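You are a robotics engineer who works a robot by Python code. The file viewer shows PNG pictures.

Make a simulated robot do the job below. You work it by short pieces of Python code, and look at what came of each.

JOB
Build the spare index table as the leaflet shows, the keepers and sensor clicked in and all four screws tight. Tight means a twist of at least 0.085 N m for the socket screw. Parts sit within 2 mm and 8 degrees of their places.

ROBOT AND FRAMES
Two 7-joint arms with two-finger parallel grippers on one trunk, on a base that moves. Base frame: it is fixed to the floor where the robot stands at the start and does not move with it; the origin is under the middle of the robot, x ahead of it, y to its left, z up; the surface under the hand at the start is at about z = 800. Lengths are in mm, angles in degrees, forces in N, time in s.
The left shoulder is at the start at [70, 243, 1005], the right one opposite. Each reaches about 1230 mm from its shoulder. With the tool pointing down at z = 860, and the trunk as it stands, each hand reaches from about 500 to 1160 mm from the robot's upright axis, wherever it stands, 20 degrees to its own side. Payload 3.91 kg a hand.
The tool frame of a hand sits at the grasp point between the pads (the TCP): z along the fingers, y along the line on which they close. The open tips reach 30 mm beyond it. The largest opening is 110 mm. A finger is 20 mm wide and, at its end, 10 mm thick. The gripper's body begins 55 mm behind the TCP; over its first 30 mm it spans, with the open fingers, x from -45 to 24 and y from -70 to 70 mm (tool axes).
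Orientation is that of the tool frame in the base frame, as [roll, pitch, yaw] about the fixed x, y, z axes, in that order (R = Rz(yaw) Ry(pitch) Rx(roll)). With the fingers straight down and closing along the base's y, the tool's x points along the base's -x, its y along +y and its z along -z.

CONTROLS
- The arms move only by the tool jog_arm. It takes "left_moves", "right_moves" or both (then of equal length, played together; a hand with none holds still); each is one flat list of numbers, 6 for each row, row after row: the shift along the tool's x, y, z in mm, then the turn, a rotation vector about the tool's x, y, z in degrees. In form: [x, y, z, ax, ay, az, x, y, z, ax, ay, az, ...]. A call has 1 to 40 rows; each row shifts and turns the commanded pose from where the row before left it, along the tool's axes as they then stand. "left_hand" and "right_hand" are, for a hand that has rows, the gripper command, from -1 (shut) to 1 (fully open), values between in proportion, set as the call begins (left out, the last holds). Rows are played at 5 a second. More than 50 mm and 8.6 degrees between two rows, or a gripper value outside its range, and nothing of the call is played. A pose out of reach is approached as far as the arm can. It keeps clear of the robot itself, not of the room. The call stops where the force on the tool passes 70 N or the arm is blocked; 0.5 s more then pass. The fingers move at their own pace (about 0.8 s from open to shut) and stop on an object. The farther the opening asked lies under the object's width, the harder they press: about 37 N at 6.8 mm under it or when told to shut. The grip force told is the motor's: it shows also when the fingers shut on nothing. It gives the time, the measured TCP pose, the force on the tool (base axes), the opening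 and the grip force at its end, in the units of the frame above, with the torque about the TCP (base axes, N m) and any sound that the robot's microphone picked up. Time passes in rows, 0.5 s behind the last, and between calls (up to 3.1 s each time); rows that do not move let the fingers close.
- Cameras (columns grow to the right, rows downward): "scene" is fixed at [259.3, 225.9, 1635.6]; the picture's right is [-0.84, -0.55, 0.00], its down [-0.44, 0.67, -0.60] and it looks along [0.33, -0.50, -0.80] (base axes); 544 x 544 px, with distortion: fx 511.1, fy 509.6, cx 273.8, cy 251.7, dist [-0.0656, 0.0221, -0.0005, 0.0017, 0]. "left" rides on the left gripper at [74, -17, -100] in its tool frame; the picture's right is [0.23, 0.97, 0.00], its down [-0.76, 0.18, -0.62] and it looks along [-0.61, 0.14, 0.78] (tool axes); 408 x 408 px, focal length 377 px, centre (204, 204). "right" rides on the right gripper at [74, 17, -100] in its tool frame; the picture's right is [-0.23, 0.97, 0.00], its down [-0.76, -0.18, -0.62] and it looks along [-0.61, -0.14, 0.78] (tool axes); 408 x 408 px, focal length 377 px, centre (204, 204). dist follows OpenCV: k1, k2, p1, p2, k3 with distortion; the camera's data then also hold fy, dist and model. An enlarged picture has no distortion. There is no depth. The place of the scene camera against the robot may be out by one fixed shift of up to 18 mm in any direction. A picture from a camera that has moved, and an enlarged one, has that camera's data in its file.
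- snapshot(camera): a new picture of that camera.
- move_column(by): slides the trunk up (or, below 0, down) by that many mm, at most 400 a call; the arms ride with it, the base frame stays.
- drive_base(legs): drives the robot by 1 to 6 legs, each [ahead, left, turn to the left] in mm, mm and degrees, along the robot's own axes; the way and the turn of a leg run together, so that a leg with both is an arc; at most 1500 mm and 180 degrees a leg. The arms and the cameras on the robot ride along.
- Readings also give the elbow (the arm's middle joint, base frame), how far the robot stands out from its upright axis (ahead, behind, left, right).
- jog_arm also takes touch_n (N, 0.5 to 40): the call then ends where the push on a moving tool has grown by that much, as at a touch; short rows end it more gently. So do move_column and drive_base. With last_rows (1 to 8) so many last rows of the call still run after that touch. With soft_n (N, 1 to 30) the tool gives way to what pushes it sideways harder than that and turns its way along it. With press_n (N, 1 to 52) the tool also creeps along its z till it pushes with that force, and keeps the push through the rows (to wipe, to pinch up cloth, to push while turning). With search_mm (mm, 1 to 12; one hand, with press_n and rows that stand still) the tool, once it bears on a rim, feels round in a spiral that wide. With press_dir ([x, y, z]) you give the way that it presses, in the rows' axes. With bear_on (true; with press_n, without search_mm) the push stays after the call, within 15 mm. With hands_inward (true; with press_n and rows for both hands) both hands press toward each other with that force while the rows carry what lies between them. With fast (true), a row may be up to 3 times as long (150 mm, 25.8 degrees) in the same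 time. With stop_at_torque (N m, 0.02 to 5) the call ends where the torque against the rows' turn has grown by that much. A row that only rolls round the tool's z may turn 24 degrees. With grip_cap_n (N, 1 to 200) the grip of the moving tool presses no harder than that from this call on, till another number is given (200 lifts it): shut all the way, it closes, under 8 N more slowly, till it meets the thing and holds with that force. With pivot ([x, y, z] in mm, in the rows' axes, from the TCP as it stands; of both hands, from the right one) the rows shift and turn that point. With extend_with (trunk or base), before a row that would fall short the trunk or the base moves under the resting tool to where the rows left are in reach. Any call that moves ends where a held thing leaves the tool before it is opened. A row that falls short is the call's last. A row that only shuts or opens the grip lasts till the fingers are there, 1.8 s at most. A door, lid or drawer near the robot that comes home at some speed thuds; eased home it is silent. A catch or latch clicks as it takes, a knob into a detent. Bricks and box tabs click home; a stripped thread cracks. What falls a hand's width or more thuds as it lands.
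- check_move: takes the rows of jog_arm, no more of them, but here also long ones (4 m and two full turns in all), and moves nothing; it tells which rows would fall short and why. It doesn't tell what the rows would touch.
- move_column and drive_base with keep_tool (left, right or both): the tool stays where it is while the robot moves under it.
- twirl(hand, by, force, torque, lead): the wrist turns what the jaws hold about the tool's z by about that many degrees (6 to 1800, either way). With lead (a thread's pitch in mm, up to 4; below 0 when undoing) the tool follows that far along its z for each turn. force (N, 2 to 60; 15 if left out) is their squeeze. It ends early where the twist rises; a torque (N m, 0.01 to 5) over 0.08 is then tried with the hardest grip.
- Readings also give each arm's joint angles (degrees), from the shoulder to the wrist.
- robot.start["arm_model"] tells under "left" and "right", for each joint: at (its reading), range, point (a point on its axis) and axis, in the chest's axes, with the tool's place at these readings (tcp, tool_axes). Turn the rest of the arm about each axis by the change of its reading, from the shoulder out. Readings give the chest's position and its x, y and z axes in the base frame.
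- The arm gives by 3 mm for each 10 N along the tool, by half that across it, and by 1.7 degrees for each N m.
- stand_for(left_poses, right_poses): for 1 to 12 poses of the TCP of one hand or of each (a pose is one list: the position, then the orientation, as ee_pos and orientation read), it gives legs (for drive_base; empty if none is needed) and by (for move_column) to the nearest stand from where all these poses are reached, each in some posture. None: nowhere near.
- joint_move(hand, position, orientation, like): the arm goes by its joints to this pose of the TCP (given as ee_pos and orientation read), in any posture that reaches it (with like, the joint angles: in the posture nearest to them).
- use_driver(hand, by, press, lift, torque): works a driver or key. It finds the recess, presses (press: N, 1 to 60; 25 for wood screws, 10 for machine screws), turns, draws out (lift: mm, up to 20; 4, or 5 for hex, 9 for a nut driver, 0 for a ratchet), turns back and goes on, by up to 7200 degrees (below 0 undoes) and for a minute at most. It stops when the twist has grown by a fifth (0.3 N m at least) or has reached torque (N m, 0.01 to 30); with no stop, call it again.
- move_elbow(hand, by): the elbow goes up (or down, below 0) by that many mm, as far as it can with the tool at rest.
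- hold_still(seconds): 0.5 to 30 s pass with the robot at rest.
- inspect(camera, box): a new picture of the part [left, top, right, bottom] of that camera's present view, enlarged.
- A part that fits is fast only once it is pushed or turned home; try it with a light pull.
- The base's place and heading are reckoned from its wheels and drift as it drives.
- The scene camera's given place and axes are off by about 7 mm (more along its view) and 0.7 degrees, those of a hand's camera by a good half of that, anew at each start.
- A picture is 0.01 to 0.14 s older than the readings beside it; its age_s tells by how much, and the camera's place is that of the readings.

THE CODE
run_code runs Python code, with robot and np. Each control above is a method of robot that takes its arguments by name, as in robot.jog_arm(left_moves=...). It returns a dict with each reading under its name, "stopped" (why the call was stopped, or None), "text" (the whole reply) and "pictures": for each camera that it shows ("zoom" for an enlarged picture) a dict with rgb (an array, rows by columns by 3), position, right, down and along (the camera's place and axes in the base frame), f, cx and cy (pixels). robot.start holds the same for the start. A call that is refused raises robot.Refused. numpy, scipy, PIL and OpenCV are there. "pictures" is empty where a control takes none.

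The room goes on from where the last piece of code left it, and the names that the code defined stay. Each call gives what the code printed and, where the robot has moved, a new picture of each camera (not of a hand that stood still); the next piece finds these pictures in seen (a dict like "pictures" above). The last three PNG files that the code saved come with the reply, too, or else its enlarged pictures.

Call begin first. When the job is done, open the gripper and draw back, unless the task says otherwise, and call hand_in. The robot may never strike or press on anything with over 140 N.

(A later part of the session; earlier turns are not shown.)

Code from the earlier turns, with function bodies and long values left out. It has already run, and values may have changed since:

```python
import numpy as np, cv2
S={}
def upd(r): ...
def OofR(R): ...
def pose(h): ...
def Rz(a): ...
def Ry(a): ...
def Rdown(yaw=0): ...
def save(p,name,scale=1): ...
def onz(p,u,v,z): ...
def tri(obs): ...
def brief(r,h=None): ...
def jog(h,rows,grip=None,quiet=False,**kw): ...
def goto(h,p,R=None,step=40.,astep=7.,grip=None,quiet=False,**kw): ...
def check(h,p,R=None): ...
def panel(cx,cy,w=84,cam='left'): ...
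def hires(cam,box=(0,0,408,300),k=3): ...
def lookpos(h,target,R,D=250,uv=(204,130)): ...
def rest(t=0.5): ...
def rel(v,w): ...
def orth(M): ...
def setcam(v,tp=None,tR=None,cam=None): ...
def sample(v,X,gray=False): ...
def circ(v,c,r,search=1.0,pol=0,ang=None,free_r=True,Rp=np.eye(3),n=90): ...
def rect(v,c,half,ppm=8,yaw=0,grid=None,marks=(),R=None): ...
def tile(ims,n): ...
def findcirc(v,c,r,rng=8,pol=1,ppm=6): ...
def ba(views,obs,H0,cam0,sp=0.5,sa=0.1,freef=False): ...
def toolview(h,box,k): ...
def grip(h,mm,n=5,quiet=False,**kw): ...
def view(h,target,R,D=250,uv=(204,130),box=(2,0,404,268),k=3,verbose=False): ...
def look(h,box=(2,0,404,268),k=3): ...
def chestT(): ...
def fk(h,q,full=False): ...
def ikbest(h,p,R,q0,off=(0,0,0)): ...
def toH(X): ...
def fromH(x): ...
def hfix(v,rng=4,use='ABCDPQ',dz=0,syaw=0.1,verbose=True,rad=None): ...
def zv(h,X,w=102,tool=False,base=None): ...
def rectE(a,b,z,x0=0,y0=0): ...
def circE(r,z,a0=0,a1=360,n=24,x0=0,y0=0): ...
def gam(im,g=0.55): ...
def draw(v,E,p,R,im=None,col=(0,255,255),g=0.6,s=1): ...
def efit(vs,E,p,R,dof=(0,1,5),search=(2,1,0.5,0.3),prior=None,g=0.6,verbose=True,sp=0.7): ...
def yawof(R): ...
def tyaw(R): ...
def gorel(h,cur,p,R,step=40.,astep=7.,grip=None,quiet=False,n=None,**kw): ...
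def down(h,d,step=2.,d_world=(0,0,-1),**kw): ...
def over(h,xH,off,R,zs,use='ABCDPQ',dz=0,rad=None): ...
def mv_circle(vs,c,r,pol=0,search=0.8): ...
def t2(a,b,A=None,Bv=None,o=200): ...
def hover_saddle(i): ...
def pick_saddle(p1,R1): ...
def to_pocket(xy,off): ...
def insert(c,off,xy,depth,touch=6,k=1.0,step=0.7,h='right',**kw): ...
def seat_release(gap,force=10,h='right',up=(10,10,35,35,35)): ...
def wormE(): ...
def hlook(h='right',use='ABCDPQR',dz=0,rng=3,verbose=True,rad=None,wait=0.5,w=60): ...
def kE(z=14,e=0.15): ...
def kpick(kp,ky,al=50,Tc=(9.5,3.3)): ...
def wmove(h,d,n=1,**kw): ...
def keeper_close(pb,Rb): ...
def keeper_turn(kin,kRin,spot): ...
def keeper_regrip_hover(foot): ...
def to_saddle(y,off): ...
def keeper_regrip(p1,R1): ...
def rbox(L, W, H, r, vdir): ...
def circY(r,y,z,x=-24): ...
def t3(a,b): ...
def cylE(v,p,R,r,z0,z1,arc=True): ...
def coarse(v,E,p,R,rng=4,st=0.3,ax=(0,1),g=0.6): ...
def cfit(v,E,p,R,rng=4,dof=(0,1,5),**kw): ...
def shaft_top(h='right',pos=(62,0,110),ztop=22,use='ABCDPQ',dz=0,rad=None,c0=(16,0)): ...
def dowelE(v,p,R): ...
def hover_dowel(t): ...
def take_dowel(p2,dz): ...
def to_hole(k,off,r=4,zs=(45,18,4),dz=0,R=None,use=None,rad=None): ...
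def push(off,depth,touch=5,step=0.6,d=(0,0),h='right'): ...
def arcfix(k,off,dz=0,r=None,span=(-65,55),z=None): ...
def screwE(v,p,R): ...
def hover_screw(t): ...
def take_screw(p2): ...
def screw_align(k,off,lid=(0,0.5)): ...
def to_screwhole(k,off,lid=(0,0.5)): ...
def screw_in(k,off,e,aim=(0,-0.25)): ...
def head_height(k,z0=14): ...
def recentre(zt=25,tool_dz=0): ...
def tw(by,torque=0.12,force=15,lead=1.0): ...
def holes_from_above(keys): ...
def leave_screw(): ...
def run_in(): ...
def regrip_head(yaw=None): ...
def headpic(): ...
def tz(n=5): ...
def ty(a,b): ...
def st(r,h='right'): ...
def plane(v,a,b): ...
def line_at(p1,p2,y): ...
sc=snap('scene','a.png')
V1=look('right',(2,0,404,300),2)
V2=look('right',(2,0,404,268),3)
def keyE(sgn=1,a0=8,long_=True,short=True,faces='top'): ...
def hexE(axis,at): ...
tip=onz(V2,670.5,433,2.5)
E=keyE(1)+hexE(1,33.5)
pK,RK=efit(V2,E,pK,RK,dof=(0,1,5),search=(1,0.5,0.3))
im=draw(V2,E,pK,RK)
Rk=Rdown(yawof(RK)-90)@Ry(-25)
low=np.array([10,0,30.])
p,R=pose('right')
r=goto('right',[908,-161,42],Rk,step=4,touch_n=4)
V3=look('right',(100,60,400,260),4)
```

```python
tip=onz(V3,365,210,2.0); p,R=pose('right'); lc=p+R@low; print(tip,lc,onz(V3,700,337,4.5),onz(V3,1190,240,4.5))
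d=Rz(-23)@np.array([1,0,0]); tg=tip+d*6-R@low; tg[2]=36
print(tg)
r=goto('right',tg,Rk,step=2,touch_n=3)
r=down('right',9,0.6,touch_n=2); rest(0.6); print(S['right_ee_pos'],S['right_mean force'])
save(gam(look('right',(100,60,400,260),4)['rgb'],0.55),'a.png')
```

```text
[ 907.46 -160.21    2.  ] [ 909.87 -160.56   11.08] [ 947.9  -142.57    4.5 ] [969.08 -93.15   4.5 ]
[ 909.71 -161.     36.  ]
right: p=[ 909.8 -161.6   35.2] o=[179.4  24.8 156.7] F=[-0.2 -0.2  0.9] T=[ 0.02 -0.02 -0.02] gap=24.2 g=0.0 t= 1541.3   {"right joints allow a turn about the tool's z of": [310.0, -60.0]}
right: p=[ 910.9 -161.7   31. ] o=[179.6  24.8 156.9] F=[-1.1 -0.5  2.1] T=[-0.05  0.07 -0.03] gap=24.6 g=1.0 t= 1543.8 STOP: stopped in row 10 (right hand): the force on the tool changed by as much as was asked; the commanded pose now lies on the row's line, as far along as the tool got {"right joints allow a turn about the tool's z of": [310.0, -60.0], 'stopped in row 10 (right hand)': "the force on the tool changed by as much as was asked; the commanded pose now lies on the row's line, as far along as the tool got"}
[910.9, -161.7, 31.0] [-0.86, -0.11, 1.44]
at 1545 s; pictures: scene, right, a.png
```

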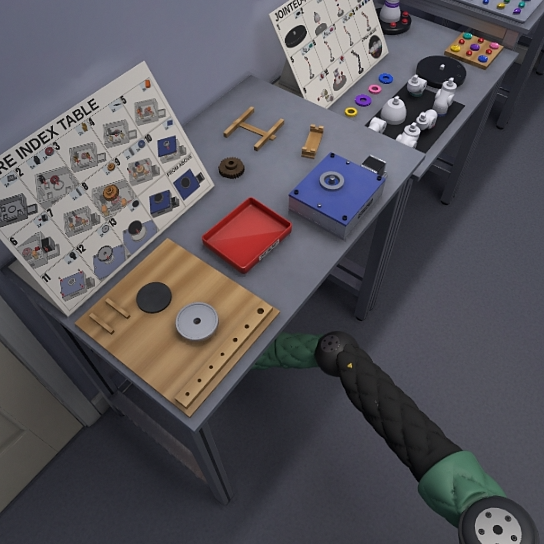

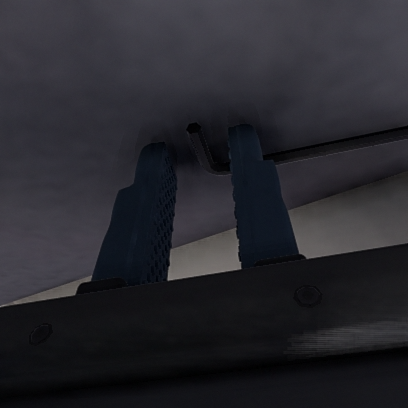

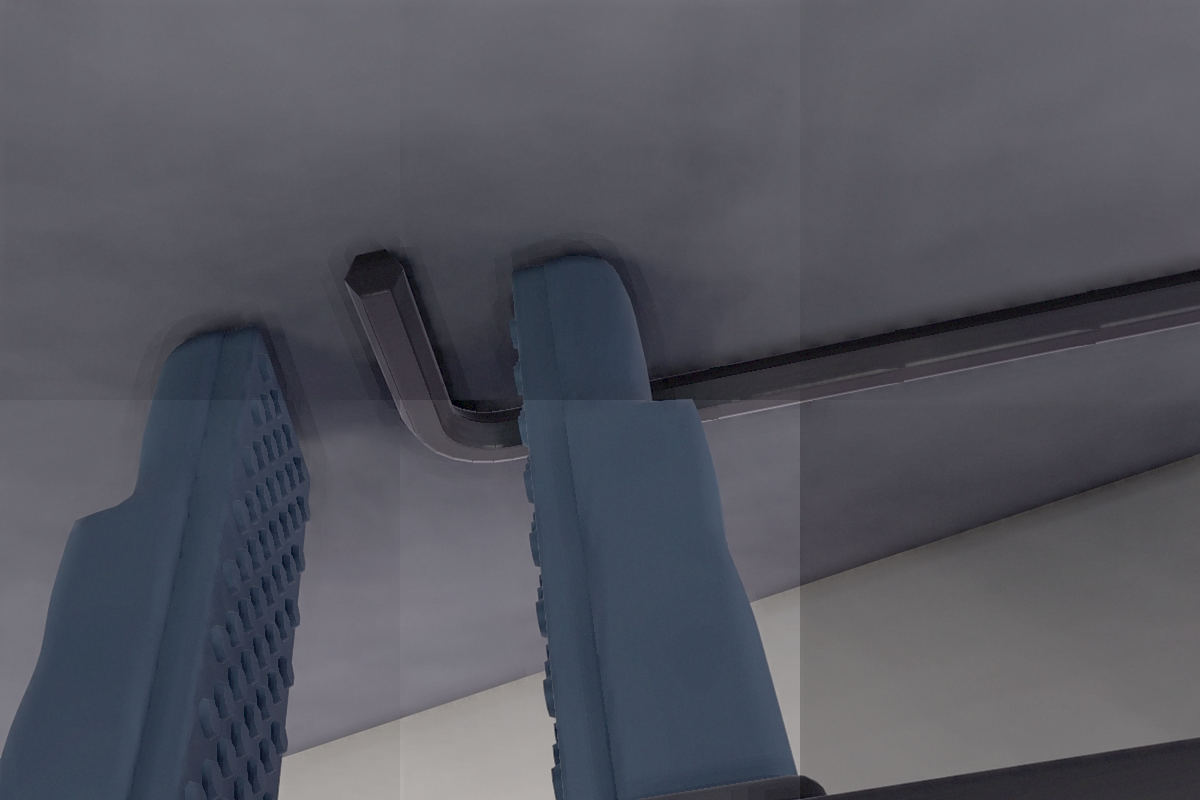

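```python
r=grip('right',10,4); r=grip('right',4.3,6)
save(gam(zv('right',[0,0,26],100,tool=True)['rgb'],0.5),'a.png',1.5)
r=wmove('right',[0,0,1.0],1)
r=wmove('right',-d*40,10)
save(gam(zv('right',[0,0,26],100,tool=True)['rgb'],0.5),'b.png',1.5)
```

```text
right: p=[ 910.7 -161.3   31. ] o=[179.6  25.1 156.7] F=[ 1.5 -1.5  1.9] T=[-0.07 -0.01  0.03] gap=10.4 g=0.1 t= 1546.1   {"right joints allow a turn about the tool's z of": [310.0, -60.0]}
right: p=[ 911.  -161.7   31.3] o=[179.9  25.  156.9] F=[ 0.8  0.6 -0.2] T=[-0.01  0.05 -0.01] gap=5.3 g=3.1 t= 1548.2 STOP: stopped in row 6 (right hand): the held thing left the tool; the commanded pose is now the measured one {"right joints allow a turn about the tool's z of": [310.0, -60.0], 'stopped in row 6 (right hand)': 'the held thing left the tool; the commanded pose is now the measured one'}
right: p=[ 909.6 -161.    33.4] o=[-179.8   24.9  157. ] F=[-0.1 -0.7 -0.5] T=[0.02 0.02 0.02] gap=5.3 g=2.3 t= 1549.3 STOP: stopped in row 1 (right hand): the held thing left the tool; the commanded pose is now the measured one {"right joints allow a turn about the tool's z of": [310.0, -60.0], 'stopped in row 1 (right hand)': 'the held thing left the tool; the commanded pose is now the measured one'}
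right: p=[ 902.7 -156.7   33. ] o=[-179.9   25.   157.1] F=[-0.3 -0.6 -0.5] T=[-0.04 -0.01  0.01] gap=5.0 g=2.9 t= 1550.4 STOP: stopped in row 4 (right hand): the held thing left the tool; the commanded pose is now the measured one {"right joints allow a turn about the tool's z of": [310.0, -60.0], 'stopped in row 4 (right hand)': 'the held thing left the tool; the commanded pose is now the measured one'}
at 1550 s; pictures: scene, right, a.png, b.png
```

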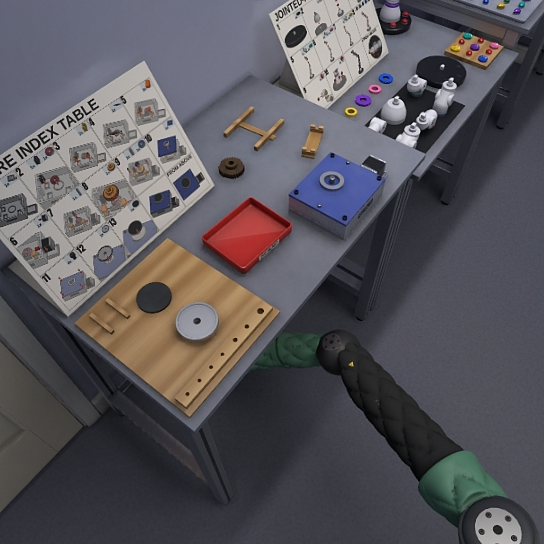

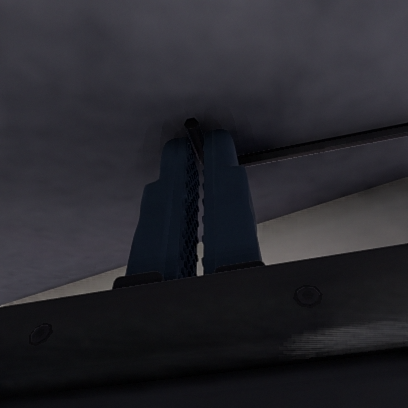

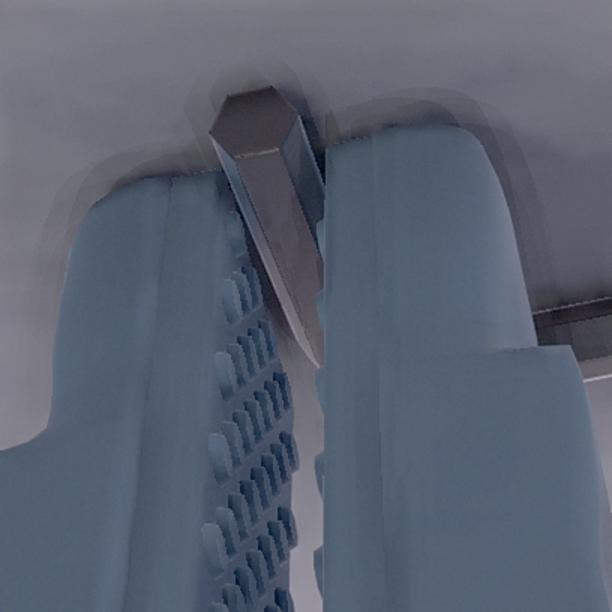

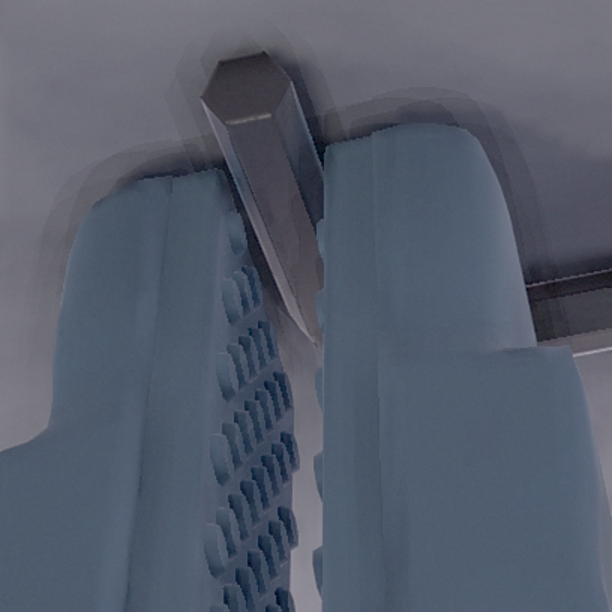

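```python
r=grip('right',16,4,quiet=True)
r=down('right',5,0.5,touch_n=1.5); rest(0.6); print(S['right_ee_pos'],S['right_mean force'])
r=grip('right',9,3,quiet=True); r=grip('right',3.0,6)
a=gam(zv('right',[0,0,26],100,tool=True)['rgb'],0.5)
R=pose('right')[1]
r=wmove('right',-d*40,12,press_n=1.5,press_dir=list(R.T@[0,0,-1.]))
b=gam(zv('right',[0,0,26],100,tool=True)['rgb'],0.5); save(tile([a,b],2),'a.png',1.3)
```

```text
right: p=[ 902.6 -157.6   30.6] o=[-179.8   24.9  157.1] F=[-0.7  1.3  1.2] T=[ 0.03  0.   -0.01] gap=15.9 g=0.1 t= 1553.5 STOP: stopped in row 8 (right hand): the force on the tool changed by as much as was asked; the commanded pose now lies on the row's line, as far along as the tool got {"right joints allow a turn about the tool's z of": [310.0, -60.0], 'stopped in row 8 (right hand)': "the force on the tool changed by as much as was asked; the commanded pose now lies on the row's line, as far along as the tool got"}
[902.6, -157.5, 30.6] [-0.46, 0.12, 1.89]
right: p=[ 902.7 -158.2   32.8] o=[-180.   25.  157.] F=[0.5 0.4 0.7] T=[ 0.01  0.   -0.02] gap=5.1 g=7.9 t= 1557.0   {"right joints allow a turn about the tool's z of": [310.0, -60.0]}
right: p=[ 866.  -143.3   32.3] o=[-180.   25.  157.] F=[-0.1 -0.1  0.8] T=[-0.02  0.04 -0.01] gap=5.1 g=7.9 t= 1559.7   {"right joints allow a turn about the tool's z of": [310.0, -70.0]}
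at 1560 s; pictures: scene, right, a.png
```

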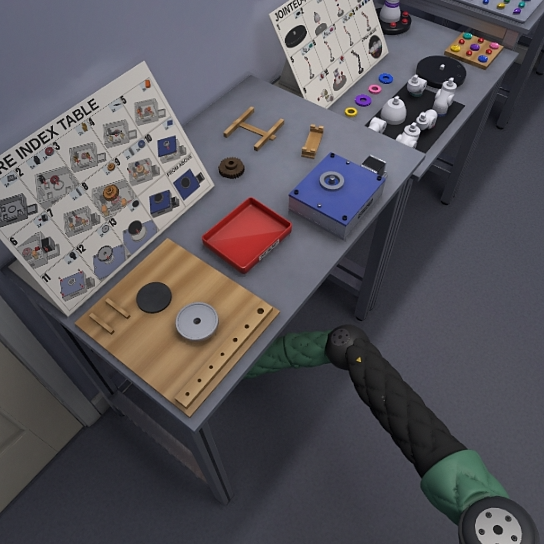

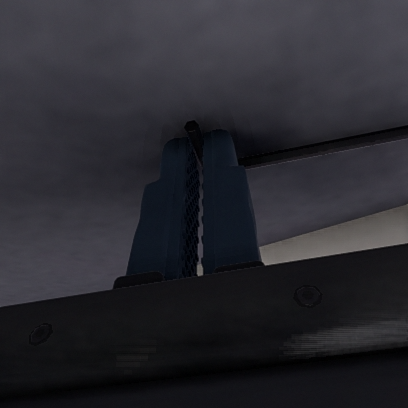

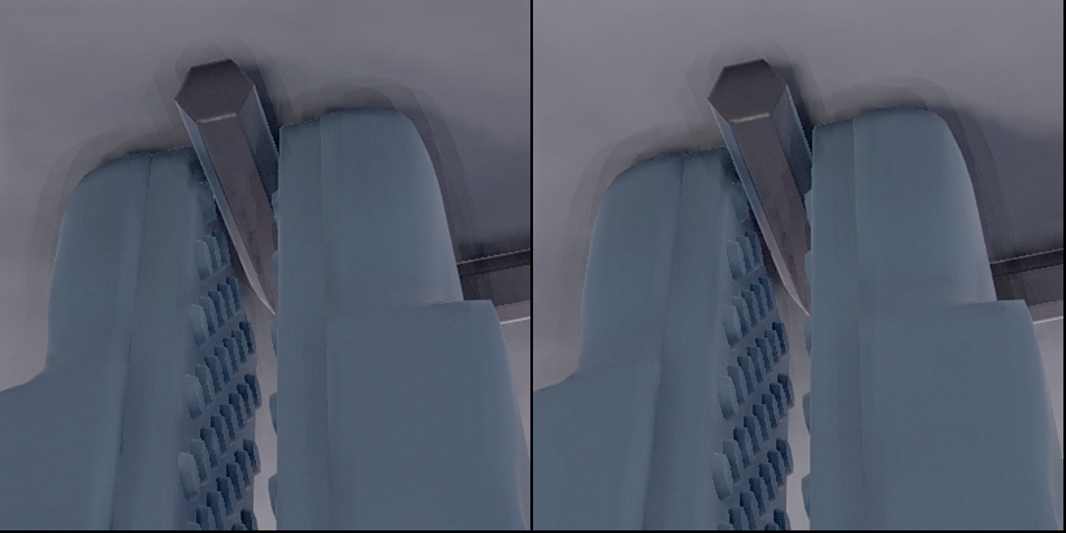

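```python
q=S['right_joint angles']; print(q,S['left_joint angles'],S['left_elbow'])
for P in [(750,-140,31),(600,-140,31),(450,-140,31),(350,-140,31)]:
    o=ikbest('right',P,Rk,q); print(P,o[0],round(o[1]),o[2],o[3]); q=o[0]
check('right',[350,-140,32],Rk)
def Rhor(phi,s=1):
    z=np.array([np.cos(np.radians(phi)),np.sin(np.radians(phi)),0]); y=np.array([0,0,1.])*s; return np.stack([np.cross(y,z),y,z],1)
for phi in (45,67,90):
  for s_ in (1,-1):
    o=ikbest('right',(370,-150,130),Rhor(phi,s_),q); print(phi,s_,o[0],round(o[1]),o[2],o[3],round(o[4],1))
for yw in (67,-113):
    o=ikbest('left',(390,-104,31),Rdown(yw),S['left_joint angles']); print(yw,o[0],round(o[1]),o[2],o[3],round(o[4],1))
```

```text
[71.4, 34.1, -101.5, 68.3, -124.4, 54.1, -105.1] [144.2, 62.7, -122.5, 118.3, -62.2, 94.4, -130.5] [144.4, 870.1, 801.6]
(750, -140, 31) [  70.78   42.52 -104.32   86.92 -132.64   57.89  -92.74] 31 5 [ 366.01 -419.52  443.18]
(600, -140, 31) [  68.84   51.71 -107.67  107.03 -143.16   63.68  -80.19] 21 5 [ 304.14 -483.16  449.93]
(450, -140, 31) [  64.23   58.88 -111.1   123.03 -154.53   69.99  -70.35] 9 5 [ 242.44 -525.78  445.17]
(350, -140, 31) [  60.55   62.33 -115.31  131.66 -163.38   74.29  -64.03] 1 5 [ 206.66 -544.12  439.79]
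every row is in reach
45 1 [  94.11   35.23 -183.71  122.08 -262.19   95.97   61.86] -98 5 [ 411.81 -393.95  585.6 ] 0.0
45 -1 [  79.53   -9.65 -212.48  122.08 -222.43  141.73  -91.91] -65 3 [491.03  -9.21 461.26] 0.0
67 1 [  57.54   76.92 -115.16  116.01 -143.67  -44.87  -81.07] 20 5 [  92.46 -599.93  495.48] 0.0
67 -1 [  73.54  -16.7  -225.88  116.   -238.26  147.56  -98.39] -79 3 [465.79  49.43 415.7 ] 0.0
90 1 [  18.43   73.11  -63.19  109.26   -8.87   55.98 -220.85] 35 4 [  45.43 -588.94  418.34] 0.0
90 -1 [  65.97  -22.73 -240.32  109.28 -257.62  152.33 -112.59] -94 5 [428.32  98.55 364.36] 0.0
67 [  62.54    1.4  -104.37   95.33 -119.33   79.38  -12.79] 24 2 [444.63 381.49 330.58] 0.0
-113 [  62.54    1.39 -104.37   95.33 -119.33   79.39 -192.78] 24 2 [444.64 381.4  330.61] 0.0
at 1560 s; pictures: scene
```

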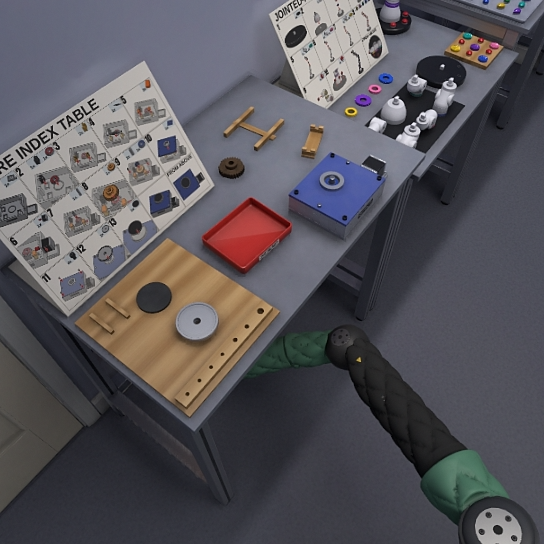

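```python
ims=[]
for P,yw in [((720,-140),-17),((570,-140),-11),((420,-140),-5)]:
    p,R=pose('right')
    r=goto('right',[P[0],P[1],p[2]],Rdown(yw)@Ry(-25),step=5,astep=1,press_n=1.5,press_dir=list(R.T@[0,0,-1.]))
    ims.append(gam(zv('right',[0,0,26],100,tool=True)['rgb'],0.5)); print(r['right_elbow'],r['right_joint angles'])
    if r['stopped'] or r['right_finger_gap']<4.3: break
save(tile(ims,3),'a.png')
```

```text
right: p=[ 718.5 -138.4   32.3] o=[-179.6   24.9  163.2] F=[0.1 1.4 1.8] T=[0.03 0.   0.01] gap=5.1 g=7.9 t= 1566.0   {"right joints allow a turn about the tool's z of": [310.0, -100.0]}
[347.3, -446.0, 446.8] [70.1, 45.8, -103.9, 92.9, -135.4, 57.6, -95.8]
right: p=[ 571.4 -139.2   31.1] o=[-179.7   24.9  169.1] F=[ 1.3 -0.4  1.9] T=[ 0.   -0.03  0.01] gap=5.1 g=8.3 t= 1572.5   {"right joints allow a turn about the tool's z of": [310.0, -110.0]}
[275.0, -508.4, 448.1] [66.3, 55.6, -105.7, 111.6, -146.5, 60.3, -90.7]
right: p=[ 420.  -139.5   32.2] o=[179.8  25.  174.6] F=[-0.3  0.7 -0.1] T=[-0.01 -0.04  0.01] gap=5.1 g=8.3 t= 1579.1   {"right joints allow a turn about the tool's z of": [310.0, -110.0]}
[198.8, -554.6, 444.5] [59.4, 63.9, -108.1, 126.9, -159.9, 63.0, -86.8]
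at 1579 s; pictures: scene, right, a.png
```

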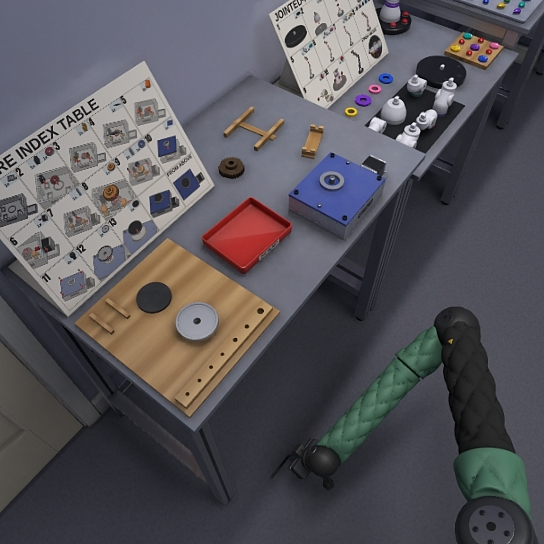

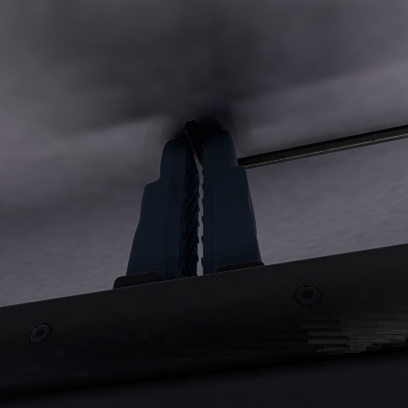

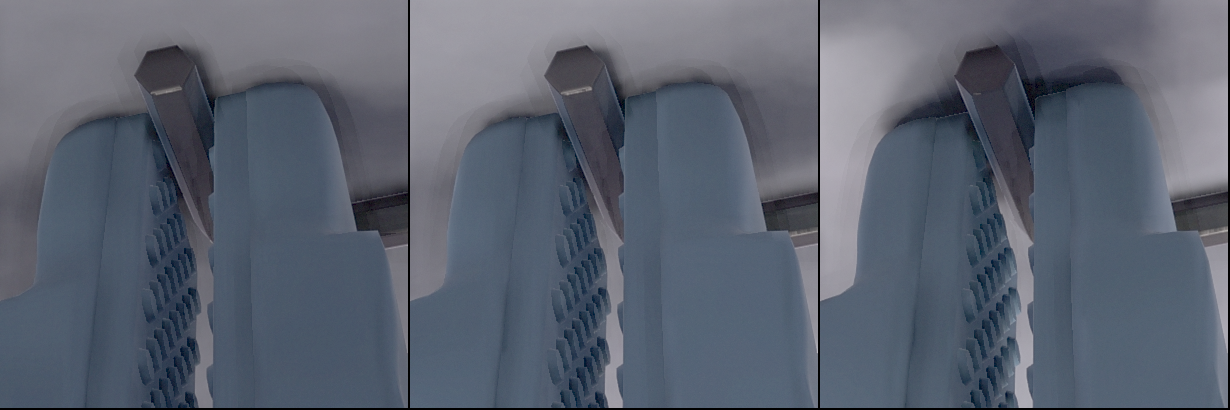

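```python
r=grip('right',16,5); r=goto('right',[420,-138,70],None,step=8,quiet=True)
r=goto('right',[430,-110,90],Rdown(-5),step=10,astep=4,grip=1.0)
K1=look('right',(2,0,404,268),3); save(gam(K1['rgb'],0.55),'a.png')
```

```text
right: p=[ 420.1 -139.5   32.2] o=[179.8  25.  174.6] F=[-0.4  0.3  0.6] T=[-0.03 -0.01  0.04] gap=15.9 g=0.2 t= 1580.5   {"right joints allow a turn about the tool's z of": [310.0, -110.0]}
right: p=[ 430.3 -109.    89.7] o=[180.   -0.1 175. ] F=[0.5 0.6 0.5] T=[ 0.   -0.02  0.03] gap=110.0 g=0.0 t= 1583.6   {"right joints allow a turn about the tool's z of": [320.0, -70.0]}
at 1584 s; pictures: scene, right, a.png
```

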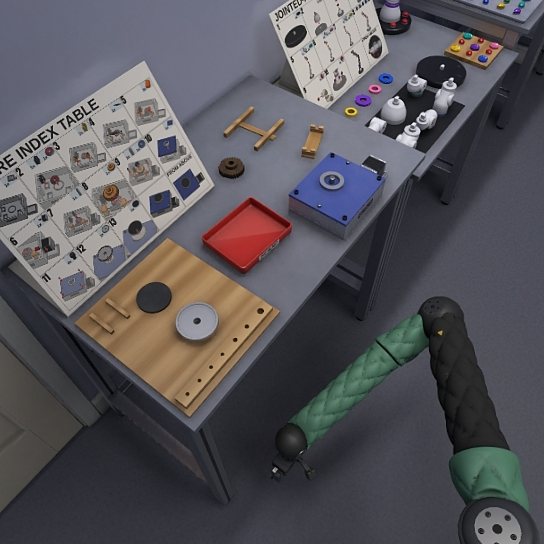

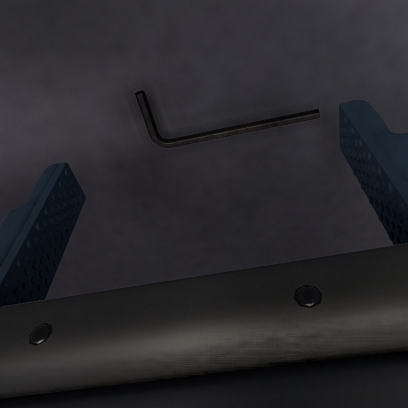

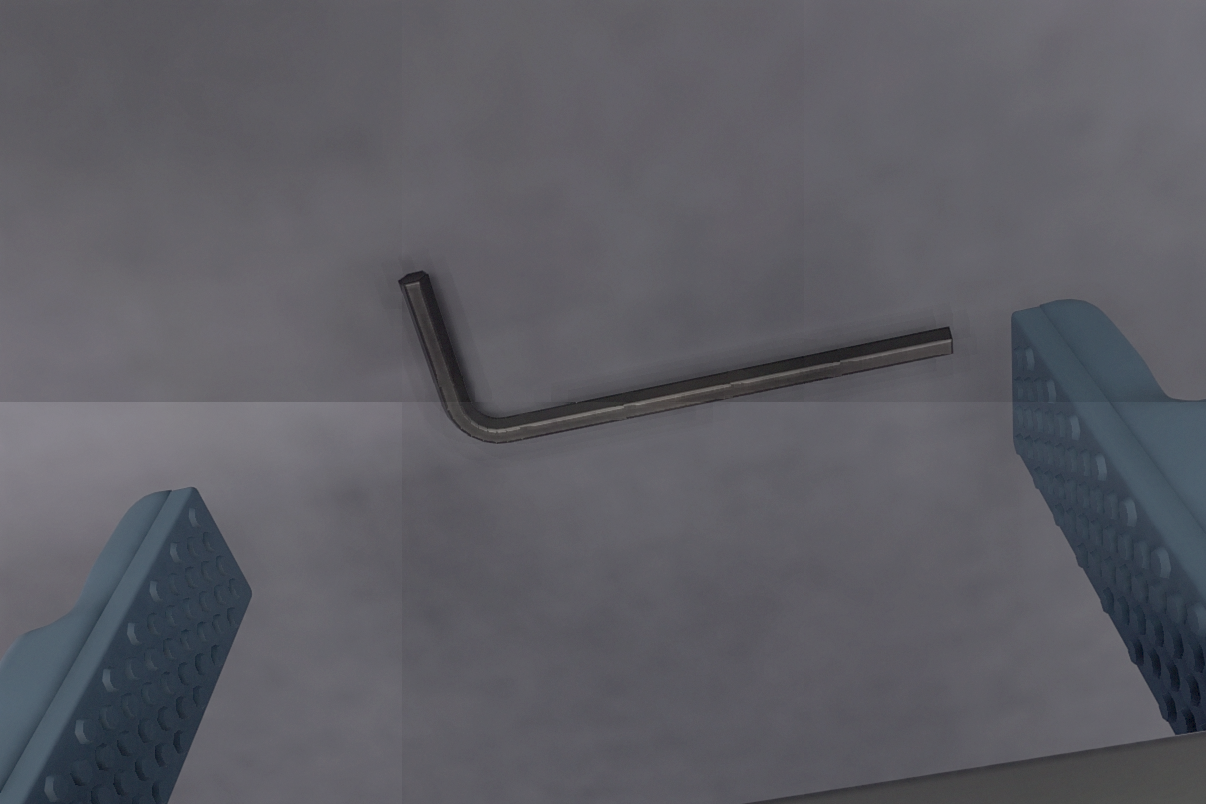

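```python
a=onz(K1,414,278,2.5); b=onz(K1,950,340,2.5); c=onz(K1,520,427,2.5); u=(b-c)/np.linalg.norm(b-c); o=b+u*((a-b)@u)
print(a,b,o,np.linalg.norm(b-o),np.linalg.norm(a-o),np.degrees(np.arctan2(u[1],u[0])))
KL,KS=float(np.linalg.norm(b-o)),float(np.linalg.norm(a-o))
pK=o; RK=Rz(np.degrees(np.arctan2(u[1],u[0])))
off=(0,-212,0)
q=ikbest('left',pK+RK@[50,0,28],Rdown(85),S['left_joint angles'],off); print(q)
q=ikbest('left',pK+RK@[50,0,160],Rdown(85),S['left_joint angles'],off); print(q)
q=ikbest('left',pK+RK@[50,0,28],Rdown(-95),S['left_joint angles'],off); print(q)
for s_ in (1,-1):
  for q0 in ([57,77,-115,116,-143,-45,-81],[18,73,-63,109,-9,56,-40],[60,60,-105,110,30,70,-80]):
    o=ikbest('right',pK+[0,0,130],Rhor(85,s_),q0,off); print(s_,o[0],round(o[1]),o[2],o[3],round(o[4],1))
print(S['right_joint angles'],S['left_joint angles'])
```

```text
[ 416.19 -139.41    2.5 ] [457.6  -51.37   2.5 ] [ 448.72 -142.58    2.5 ] 91.64351339743217 32.6881761209209 84.44197285419001
(array([  66.03,   24.34, -105.61,  107.65, -119.66,   74.12,   -4.44]), np.float64(36.34887732682003), 4, array([425.96, 382.69, 374.64]), np.float64(0.003795656608161886))
(array([  79.14,   25.12, -106.55,  116.38, -108.67,   76.03,   -0.07]), np.float64(27.620668363151168), 4, array([459.99, 390.08, 484.43]), np.float64(0.006709996445084779))
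(array([  66.03,   24.33, -105.61,  107.65, -119.66,   74.12, -184.44]), np.float64(36.35079032773986), 4, array([425.98, 382.65, 374.64]), np.float64(0.005588814988713703))
1 [  70.65   51.19 -122.62  110.57 -140.33  -38.58  -77.39] 24 5 [ 304.12 -694.41  452.98] 0.0
1 [ 24.84  52.83 -63.73 110.53 -21.86  33.54 153.96] 33 4 [ 131.25 -704.12  278.57] 0.0
1 [  24.84   52.83  -63.73  110.53  -21.86   33.54 -206.04] 33 4 [ 131.25 -704.12  278.57] 0.0
-1 [  70.65   51.19 -122.62  110.57 -140.34  -38.58  102.61] 24 5 [ 304.13 -694.4   452.98] 0.0
-1 [ 24.83  52.83 -63.73 110.53 -21.86  33.54 -26.05] 33 4 [ 131.23 -704.12  278.56] 0.0
-1 [ 24.83  52.83 -63.73 110.53 -21.86  33.54 -26.05] 33 4 [ 131.23 -704.12  278.56] 0.0
[68.9, 60.5, -105.1, 124.6, -119.4, 69.4, -104.0] [143.9, 62.7, -122.6, 118.3, -62.3, 94.2, -130.5]
at 1584 s; pictures: none, as the robot has not moved
```

```python
def segd(a,b,c):
    a=np.array(a)[:2];b=np.array(b)[:2];c=np.array(c); t=np.clip((c-a)@(b-a)/((b-a)@(b-a)),0,1); return np.linalg.norm(a+t*(b-a)-c)
leg=onz(sc,221,497,0); print('leg foot',leg,'right leg',onz(sc,365,315,0))
for off in [(0,-212,0),(0,-320,0),(0,-420,0),(-100,-212,0),(-100,-320,0)]:
    for z in (28,160):
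        P=pK+RK@[50,0,z]; q=ikbest('left',P,Rdown(85),[66,24,-105,107,-119,74,-4],off); print(off,z,q[0],round(q[1]),q[3],'clear',round(segd(q[3],P,(536,50))))
    o=ikbest('right',pK+[0,0,130],Rhor(85,1),[57,77,-115,116,-143,-45,-81],off); print('   R',o[0],round(o[1]),o[2],o[3])
```

```text
leg foot [558.66  55.34   0.  ] right leg [ 487.09 -734.04    0.  ]
(0, -212, 0) 28 [  66.03   24.34 -105.61  107.65 -119.66   74.12   -4.44] 36 [425.97 382.69 374.64] clear 91
(0, -212, 0) 160 [  79.14   25.12 -106.55  116.38 -108.68   76.03   -0.07] 28 [459.97 390.09 484.4 ] clear 81
   R [  70.65   51.19 -122.62  110.57 -140.33  -38.58  -77.39] 24 5 [ 304.12 -694.41  452.98]
(0, -320, 0) 28 [  64.47   36.1  -104.09  113.04 -121.71   73.12  -10.65] 31 [375.67 373.9  384.01] clear 105
(0, -320, 0) 160 [  77.69   37.77 -105.6   122.02 -111.04   76.24   -6.9 ] 22 [403.04 387.56 484.06] clear 97
   R [  65.86   42.63 -116.14  110.21 -131.69  -30.69  -85.09] 31 3 [ 344.87 -742.39  405.24]
(0, -420, 0) 28 [  61.93   46.87 -101.18  115.83 -122.6    71.64  -18.72] 28 [312.33 354.02 396.58] clear 122
(0, -420, 0) 160 [  75.36   49.67 -103.27  124.98 -112.34   76.13  -15.88] 19 [329.07 373.4  485.72] clear 116
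   R [  61.41   34.1  -110.09  107.65 -123.97  -24.19  -92.43] 36 4 [ 372.06 -775.07  357.19]
(-100, -212, 0) 28 [  67.55   22.42 -102.75   96.27 -114.09   72.34  -15.05] 43 [338.01 365.23 386.23] clear 115
(-100, -212, 0) 160 [  79.88   24.02 -104.42  104.75 -104.1    74.86  -11.28] 39 [365.35 379.99 491.46] clear 107
   R [  74.76   45.49 -123.34   99.6  -140.83  -43.96  -68.99] 23 5 [ 249.65 -656.42  467.01]
(-100, -320, 0) 28 [  66.68   33.12 -101.66  101.54 -115.31   71.28  -20.35] 42 [297.39 349.4  395.63] clear 125
(-100, -320, 0) 160 [  79.09   35.34 -103.72  110.09 -105.74   74.73  -17.12] 34 [318.14 368.03 493.59] clear 119
   R [  71.55   37.62 -118.58   99.25 -134.34  -36.79  -74.36] 28 3 [ 287.4  -704.8   433.33]
at 1584 s; pictures: none, as the robot has not moved
```

```python
r=goto('right',[400,-130,220],Rdown(-5),step=25,quiet=True); brief(r,'right'); print(r['right_elbow'])
r=goto('left',[370,480,520],Rdown(40),step=25,touch_n=15); print(r['left_elbow'],r['left_joint angles'])
r=upd(robot.drive_base(legs=[[-40,-330,0]])); brief(r); print(r['robot x, y, heading'],r['left_elbow'],r['right_elbow'],r['chest position'])
```

```text
right: p=[ 399.9 -130.3  221.1] o=[180.   0. 175.] F=[ 0.8 -0.2  0.2] T=[0.   0.03 0.01] gap=110.0 g=0.1 t= 1585.8   {"right joints allow a turn about the tool's z of": [280.0, -70.0]}
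[193.1, -574.1, 532.4]
left: p=[370.8 479.2 519.3] o=[ 180.     0.  -140.2] F=[0.  0.8 0. ] T=[-0.05  0.03  0.  ] gap=110.1 g=0.0 t= 1594.8   {"left joints allow a turn about the tool's z of": [90.0, -250.0]}
[110.0, 909.9, 712.5] [137.3, 73.1, -122.9, 140.6, -72.4, 88.5, -76.9]
left: p=[335.1 145.1 518.4] o=[ 180.     0.  -140.3] F=[-0.4  0.5  0.3] T=[-0.02 -0.01 -0.02] gap=110.1 g=0.0 | right: p=[ 361.5 -467.   221.4] o=[180.    0.  174.9] F=[0.  0.7 0.3] T=[-0.02  0.04 -0.01] gap=110.0 g=0.0 t= 1597.2   
[-137.1, -172.7, 0.2] [73.9, 578.8, 712.7] [156.0, -905.2, 530.9] [-133.3, -174.5, 588.9]
at 1597 s; pictures: scene, right, left
```

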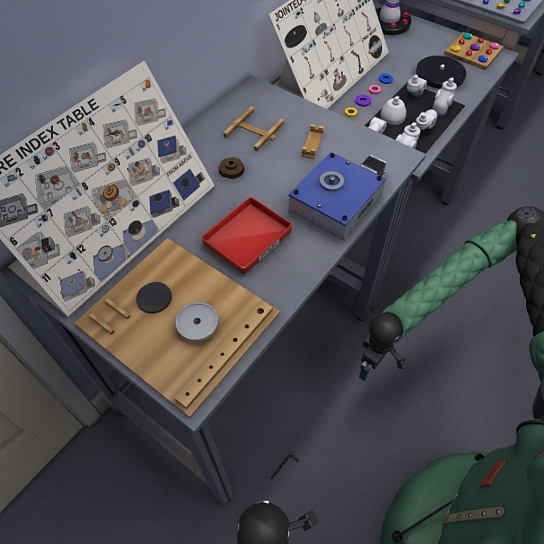

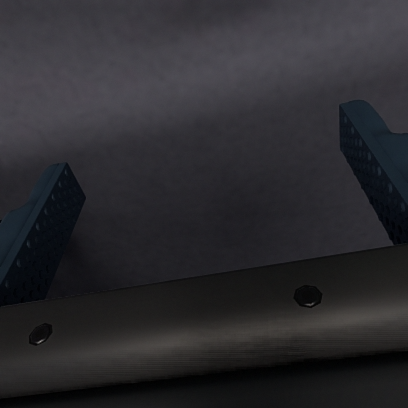

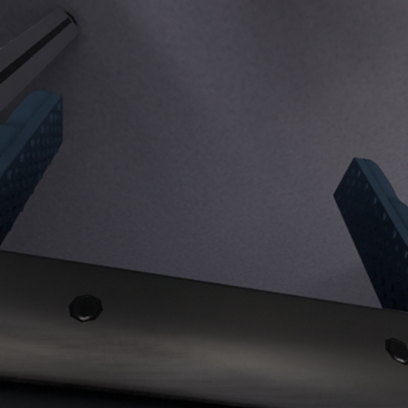

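```python
RHo=Rhor(84.4,1); print(OofR(RHo))
o=ikbest('right',[400,-330,200],RHo,[65,42,-116,110,-131,-30,-85]); print(o)
r=upd(robot.joint_move(hand='right',position=[400,-330,200],orientation=list(OofR(RHo)),like=list(o[0]))); brief(r,'right'); print(r['right_elbow'],r['right_joint angles'])
r=goto('left',[380,-40,300],Rdown(70),step=25,touch_n=15); print(r['left_elbow'],r['left_joint angles'])
r=goto('left',pK+RK@[50,0,110],Rdown(84.4),step=20,touch_n=10); print(r['left_elbow'],r['left_joint angles'])
L1=look('left',(2,0,404,268),3); save(gam(L1['rgb'],0.55),'a.png')
```

```text
[ 90.    0.  174.4]
(array([  78.71,   60.51, -126.3 ,  117.22, -145.77,  -39.27,  -70.21]), np.float64(18.23215939661108), 5, array([ 211.66, -871.2 ,  512.65]), np.float64(0.008574100187585932))
right: p=[ 399.9 -329.6  199.9] o=[ 89.9  -0.1 174.5] F=[-0.1 -0.2 -0.5] T=[-0.02  0.03 -0.02] gap=110.0 g=0.1 t= 1601.4   
[207.9, -876.3, 509.0] [78.0, 61.4, -124.9, 118.2, -147.0, -38.4, -69.5]
left: p=[380.1 -40.2 299.4] o=[ 179.9    0.1 -110. ] F=[ 0.2  0.  -0.4] T=[-0.01  0.01  0.05] gap=110.1 g=0.0 t= 1613.5   {"left joints allow a turn about the tool's z of": [150.0, -190.0]}
[334.5, 409.8, 704.3] [108.9, 42.6, -124.4, 135.2, -95.7, 65.3, -20.3]
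left: p=[453.8 -94.7 112.1] o=[-179.5    0.   -95.5] F=[-0.2  0.   0.7] T=[-0.03  0.01 -0.03] gap=110.1 g=0.1 t= 1623.1   {"left joints allow a turn about the tool's z of": [170.0, -190.0]}
[411.4, 325.9, 582.4] [90.7, 31.4, -126.0, 116.1, -108.0, 57.9, -5.7]
at 1624 s; pictures: scene, right, left, a.png
```

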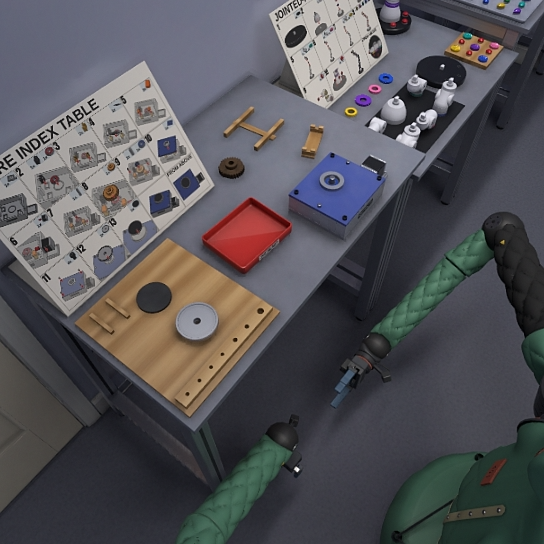

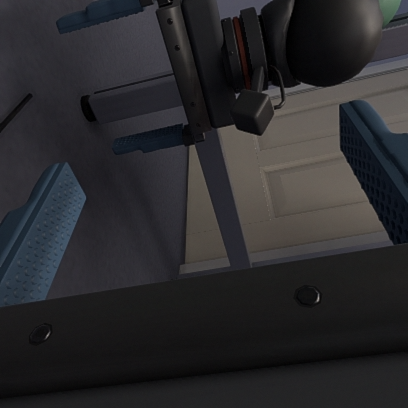

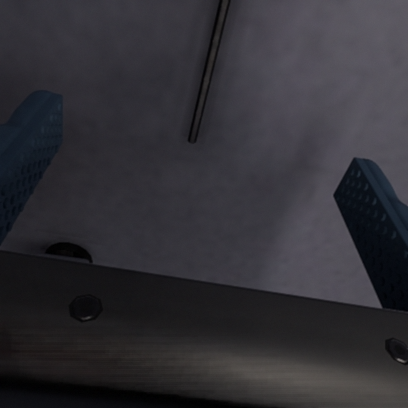

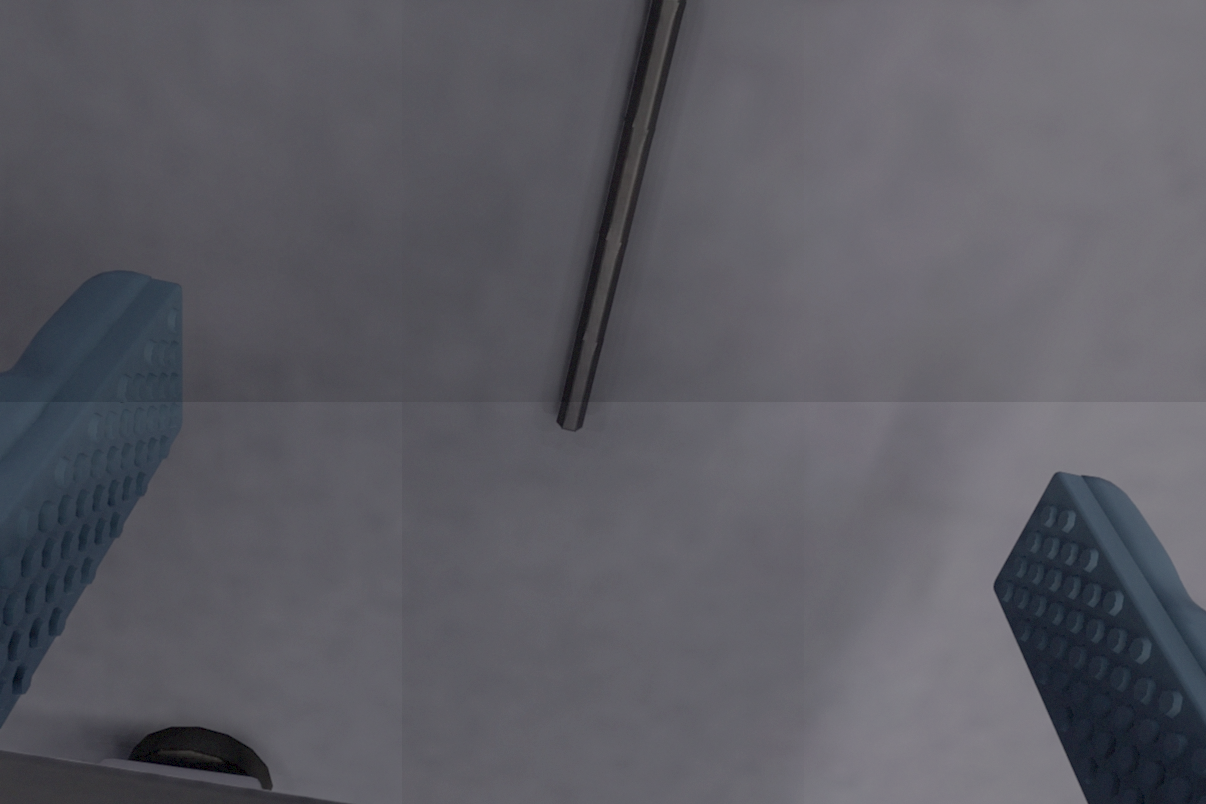

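```python
b=onz(L1,570,428,3.5); c=onz(L1,668,5,3.5); print(b,c,np.degrees(np.arctan2(*(b-c)[1::-1])))
r=goto('left',pK+RK@[52,0,40],Rdown(84.4),step=10,grip=2*24/110-1,touch_n=6)
L2=look('left',(60,0,360,200),4)
save(gam(L2['rgb'],0.55),'a.png')
```

```text
[456.56 -53.87   3.5 ] [ 449.4  -134.35    3.5 ] 84.92100348746075
left: p=[452.3 -90.3  42.9] o=[179.7  -0.1 -95.7] F=[-0.4 -0.6  0.4] T=[-0.03 -0.01  0.02] gap=24.4 g=0.1 t= 1626.9   {"left joints allow a turn about the tool's z of": [170.0, -190.0]}
at 1627 s; pictures: scene, left, a.png
```

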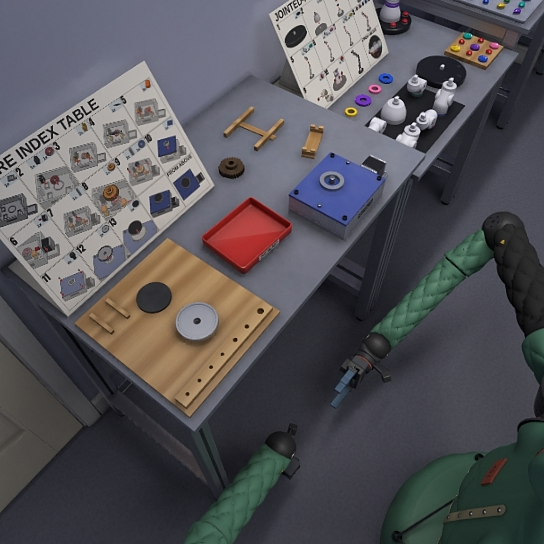

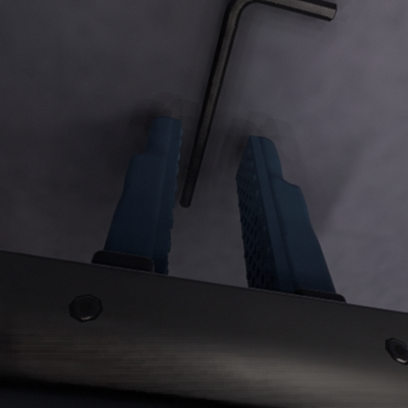

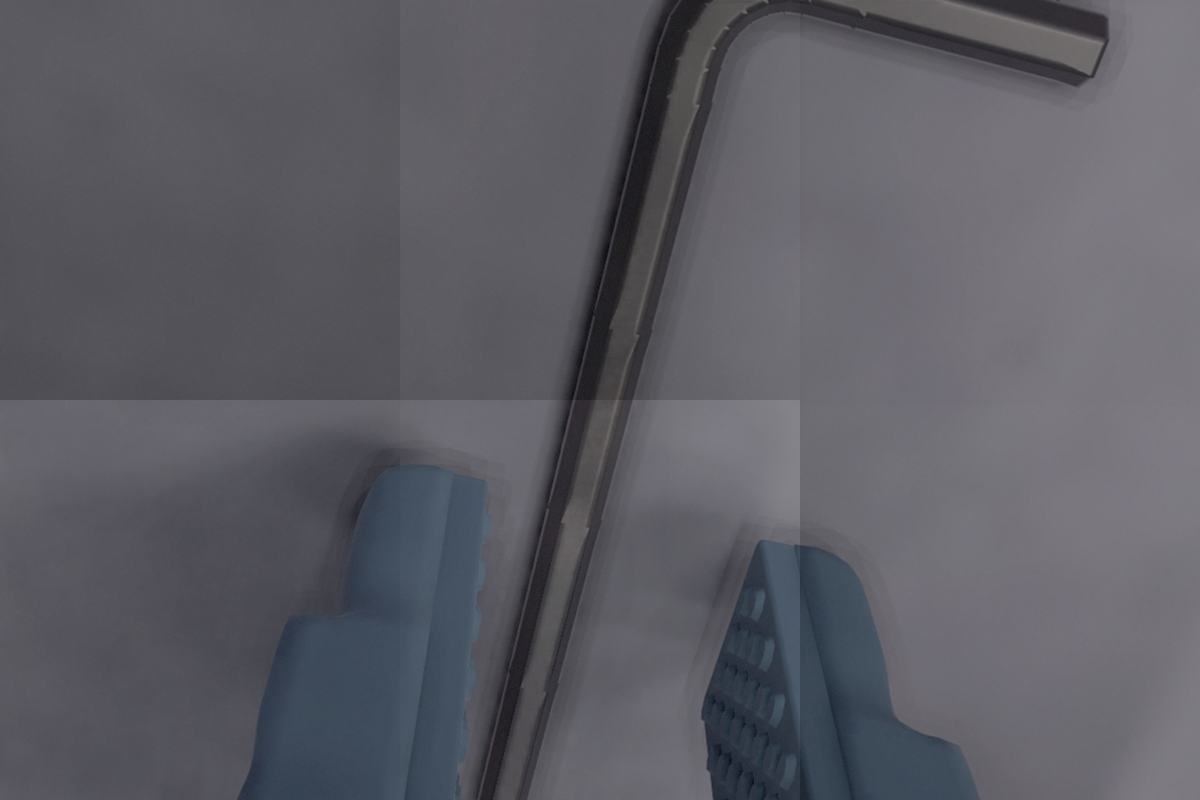

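```python
def tpic(h,X=(0,0,26),w=120,g=0.5): return gam(zv(h,X,w,tool=True)['rgb'],g)
r=jog('left',[[0,-2.5,7,0,0,0]],quiet=True)
r=down('left',10,0.6,touch_n=2); rest(0.6); print(S['left_ee_pos'],S['left_mean force'])
r=grip('left',10,3,quiet=True); r=grip('left',2.5,6,press_n=2)
ims=[tpic('left',(20,0,26),200)]
r=wmove('left',[0,0,6],6); ims.append(tpic('left',(20,0,26),200))
r=rest(20); brief(r,'left'); ims.append(tpic('left',(20,0,26),200))
save(tile(ims,3),'a.png')
```

```text
left: p=[456.1 -91.3  30.6] o=[179.7  -0.1 -95.7] F=[-0.4  1.   1.5] T=[0.06 0.01 0.01] gap=24.3 g=0.0 t= 1631.2 STOP: stopped in row 14 (left hand): the force on the tool changed by as much as was asked; the commanded pose now lies on the row's line, as far along as the tool got {"left joints allow a turn about the tool's z of": [170.0, -230.0], 'stopped in row 14 (left hand)': "the force on the tool changed by as much as was asked; the commanded pose now lies on the row's line, as far along as the tool got"}
[456.2, -91.3, 30.6] [-0.83, 0.31, 1.23]
left: p=[455.4 -91.9  29.9] o=[179.7   0.1 -95.6] F=[0.  1.  1.9] T=[0. 0. 0.] gap=5.0 g=13.0 t= 1635.2   {"left joints allow a turn about the tool's z of": [170.0, -230.0]}
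left: p=[455.5 -92.1  35.1] o=[179.7   0.2 -95.6] F=[ 0.2  0.2 -1.2] T=[0.   0.01 0.01] gap=5.0 g=12.8 t= 1637.3   {"left joints allow a turn about the tool's z of": [170.0, -190.0]}
left: p=[455.5 -92.1  35.1] o=[179.7   0.2 -95.6] F=[-0.3  0.1  1. ] T=[0.06 0.   0.01] gap=5.0 g=12.2 t= 1657.3
at 1657 s; pictures: scene, left, a.png
```

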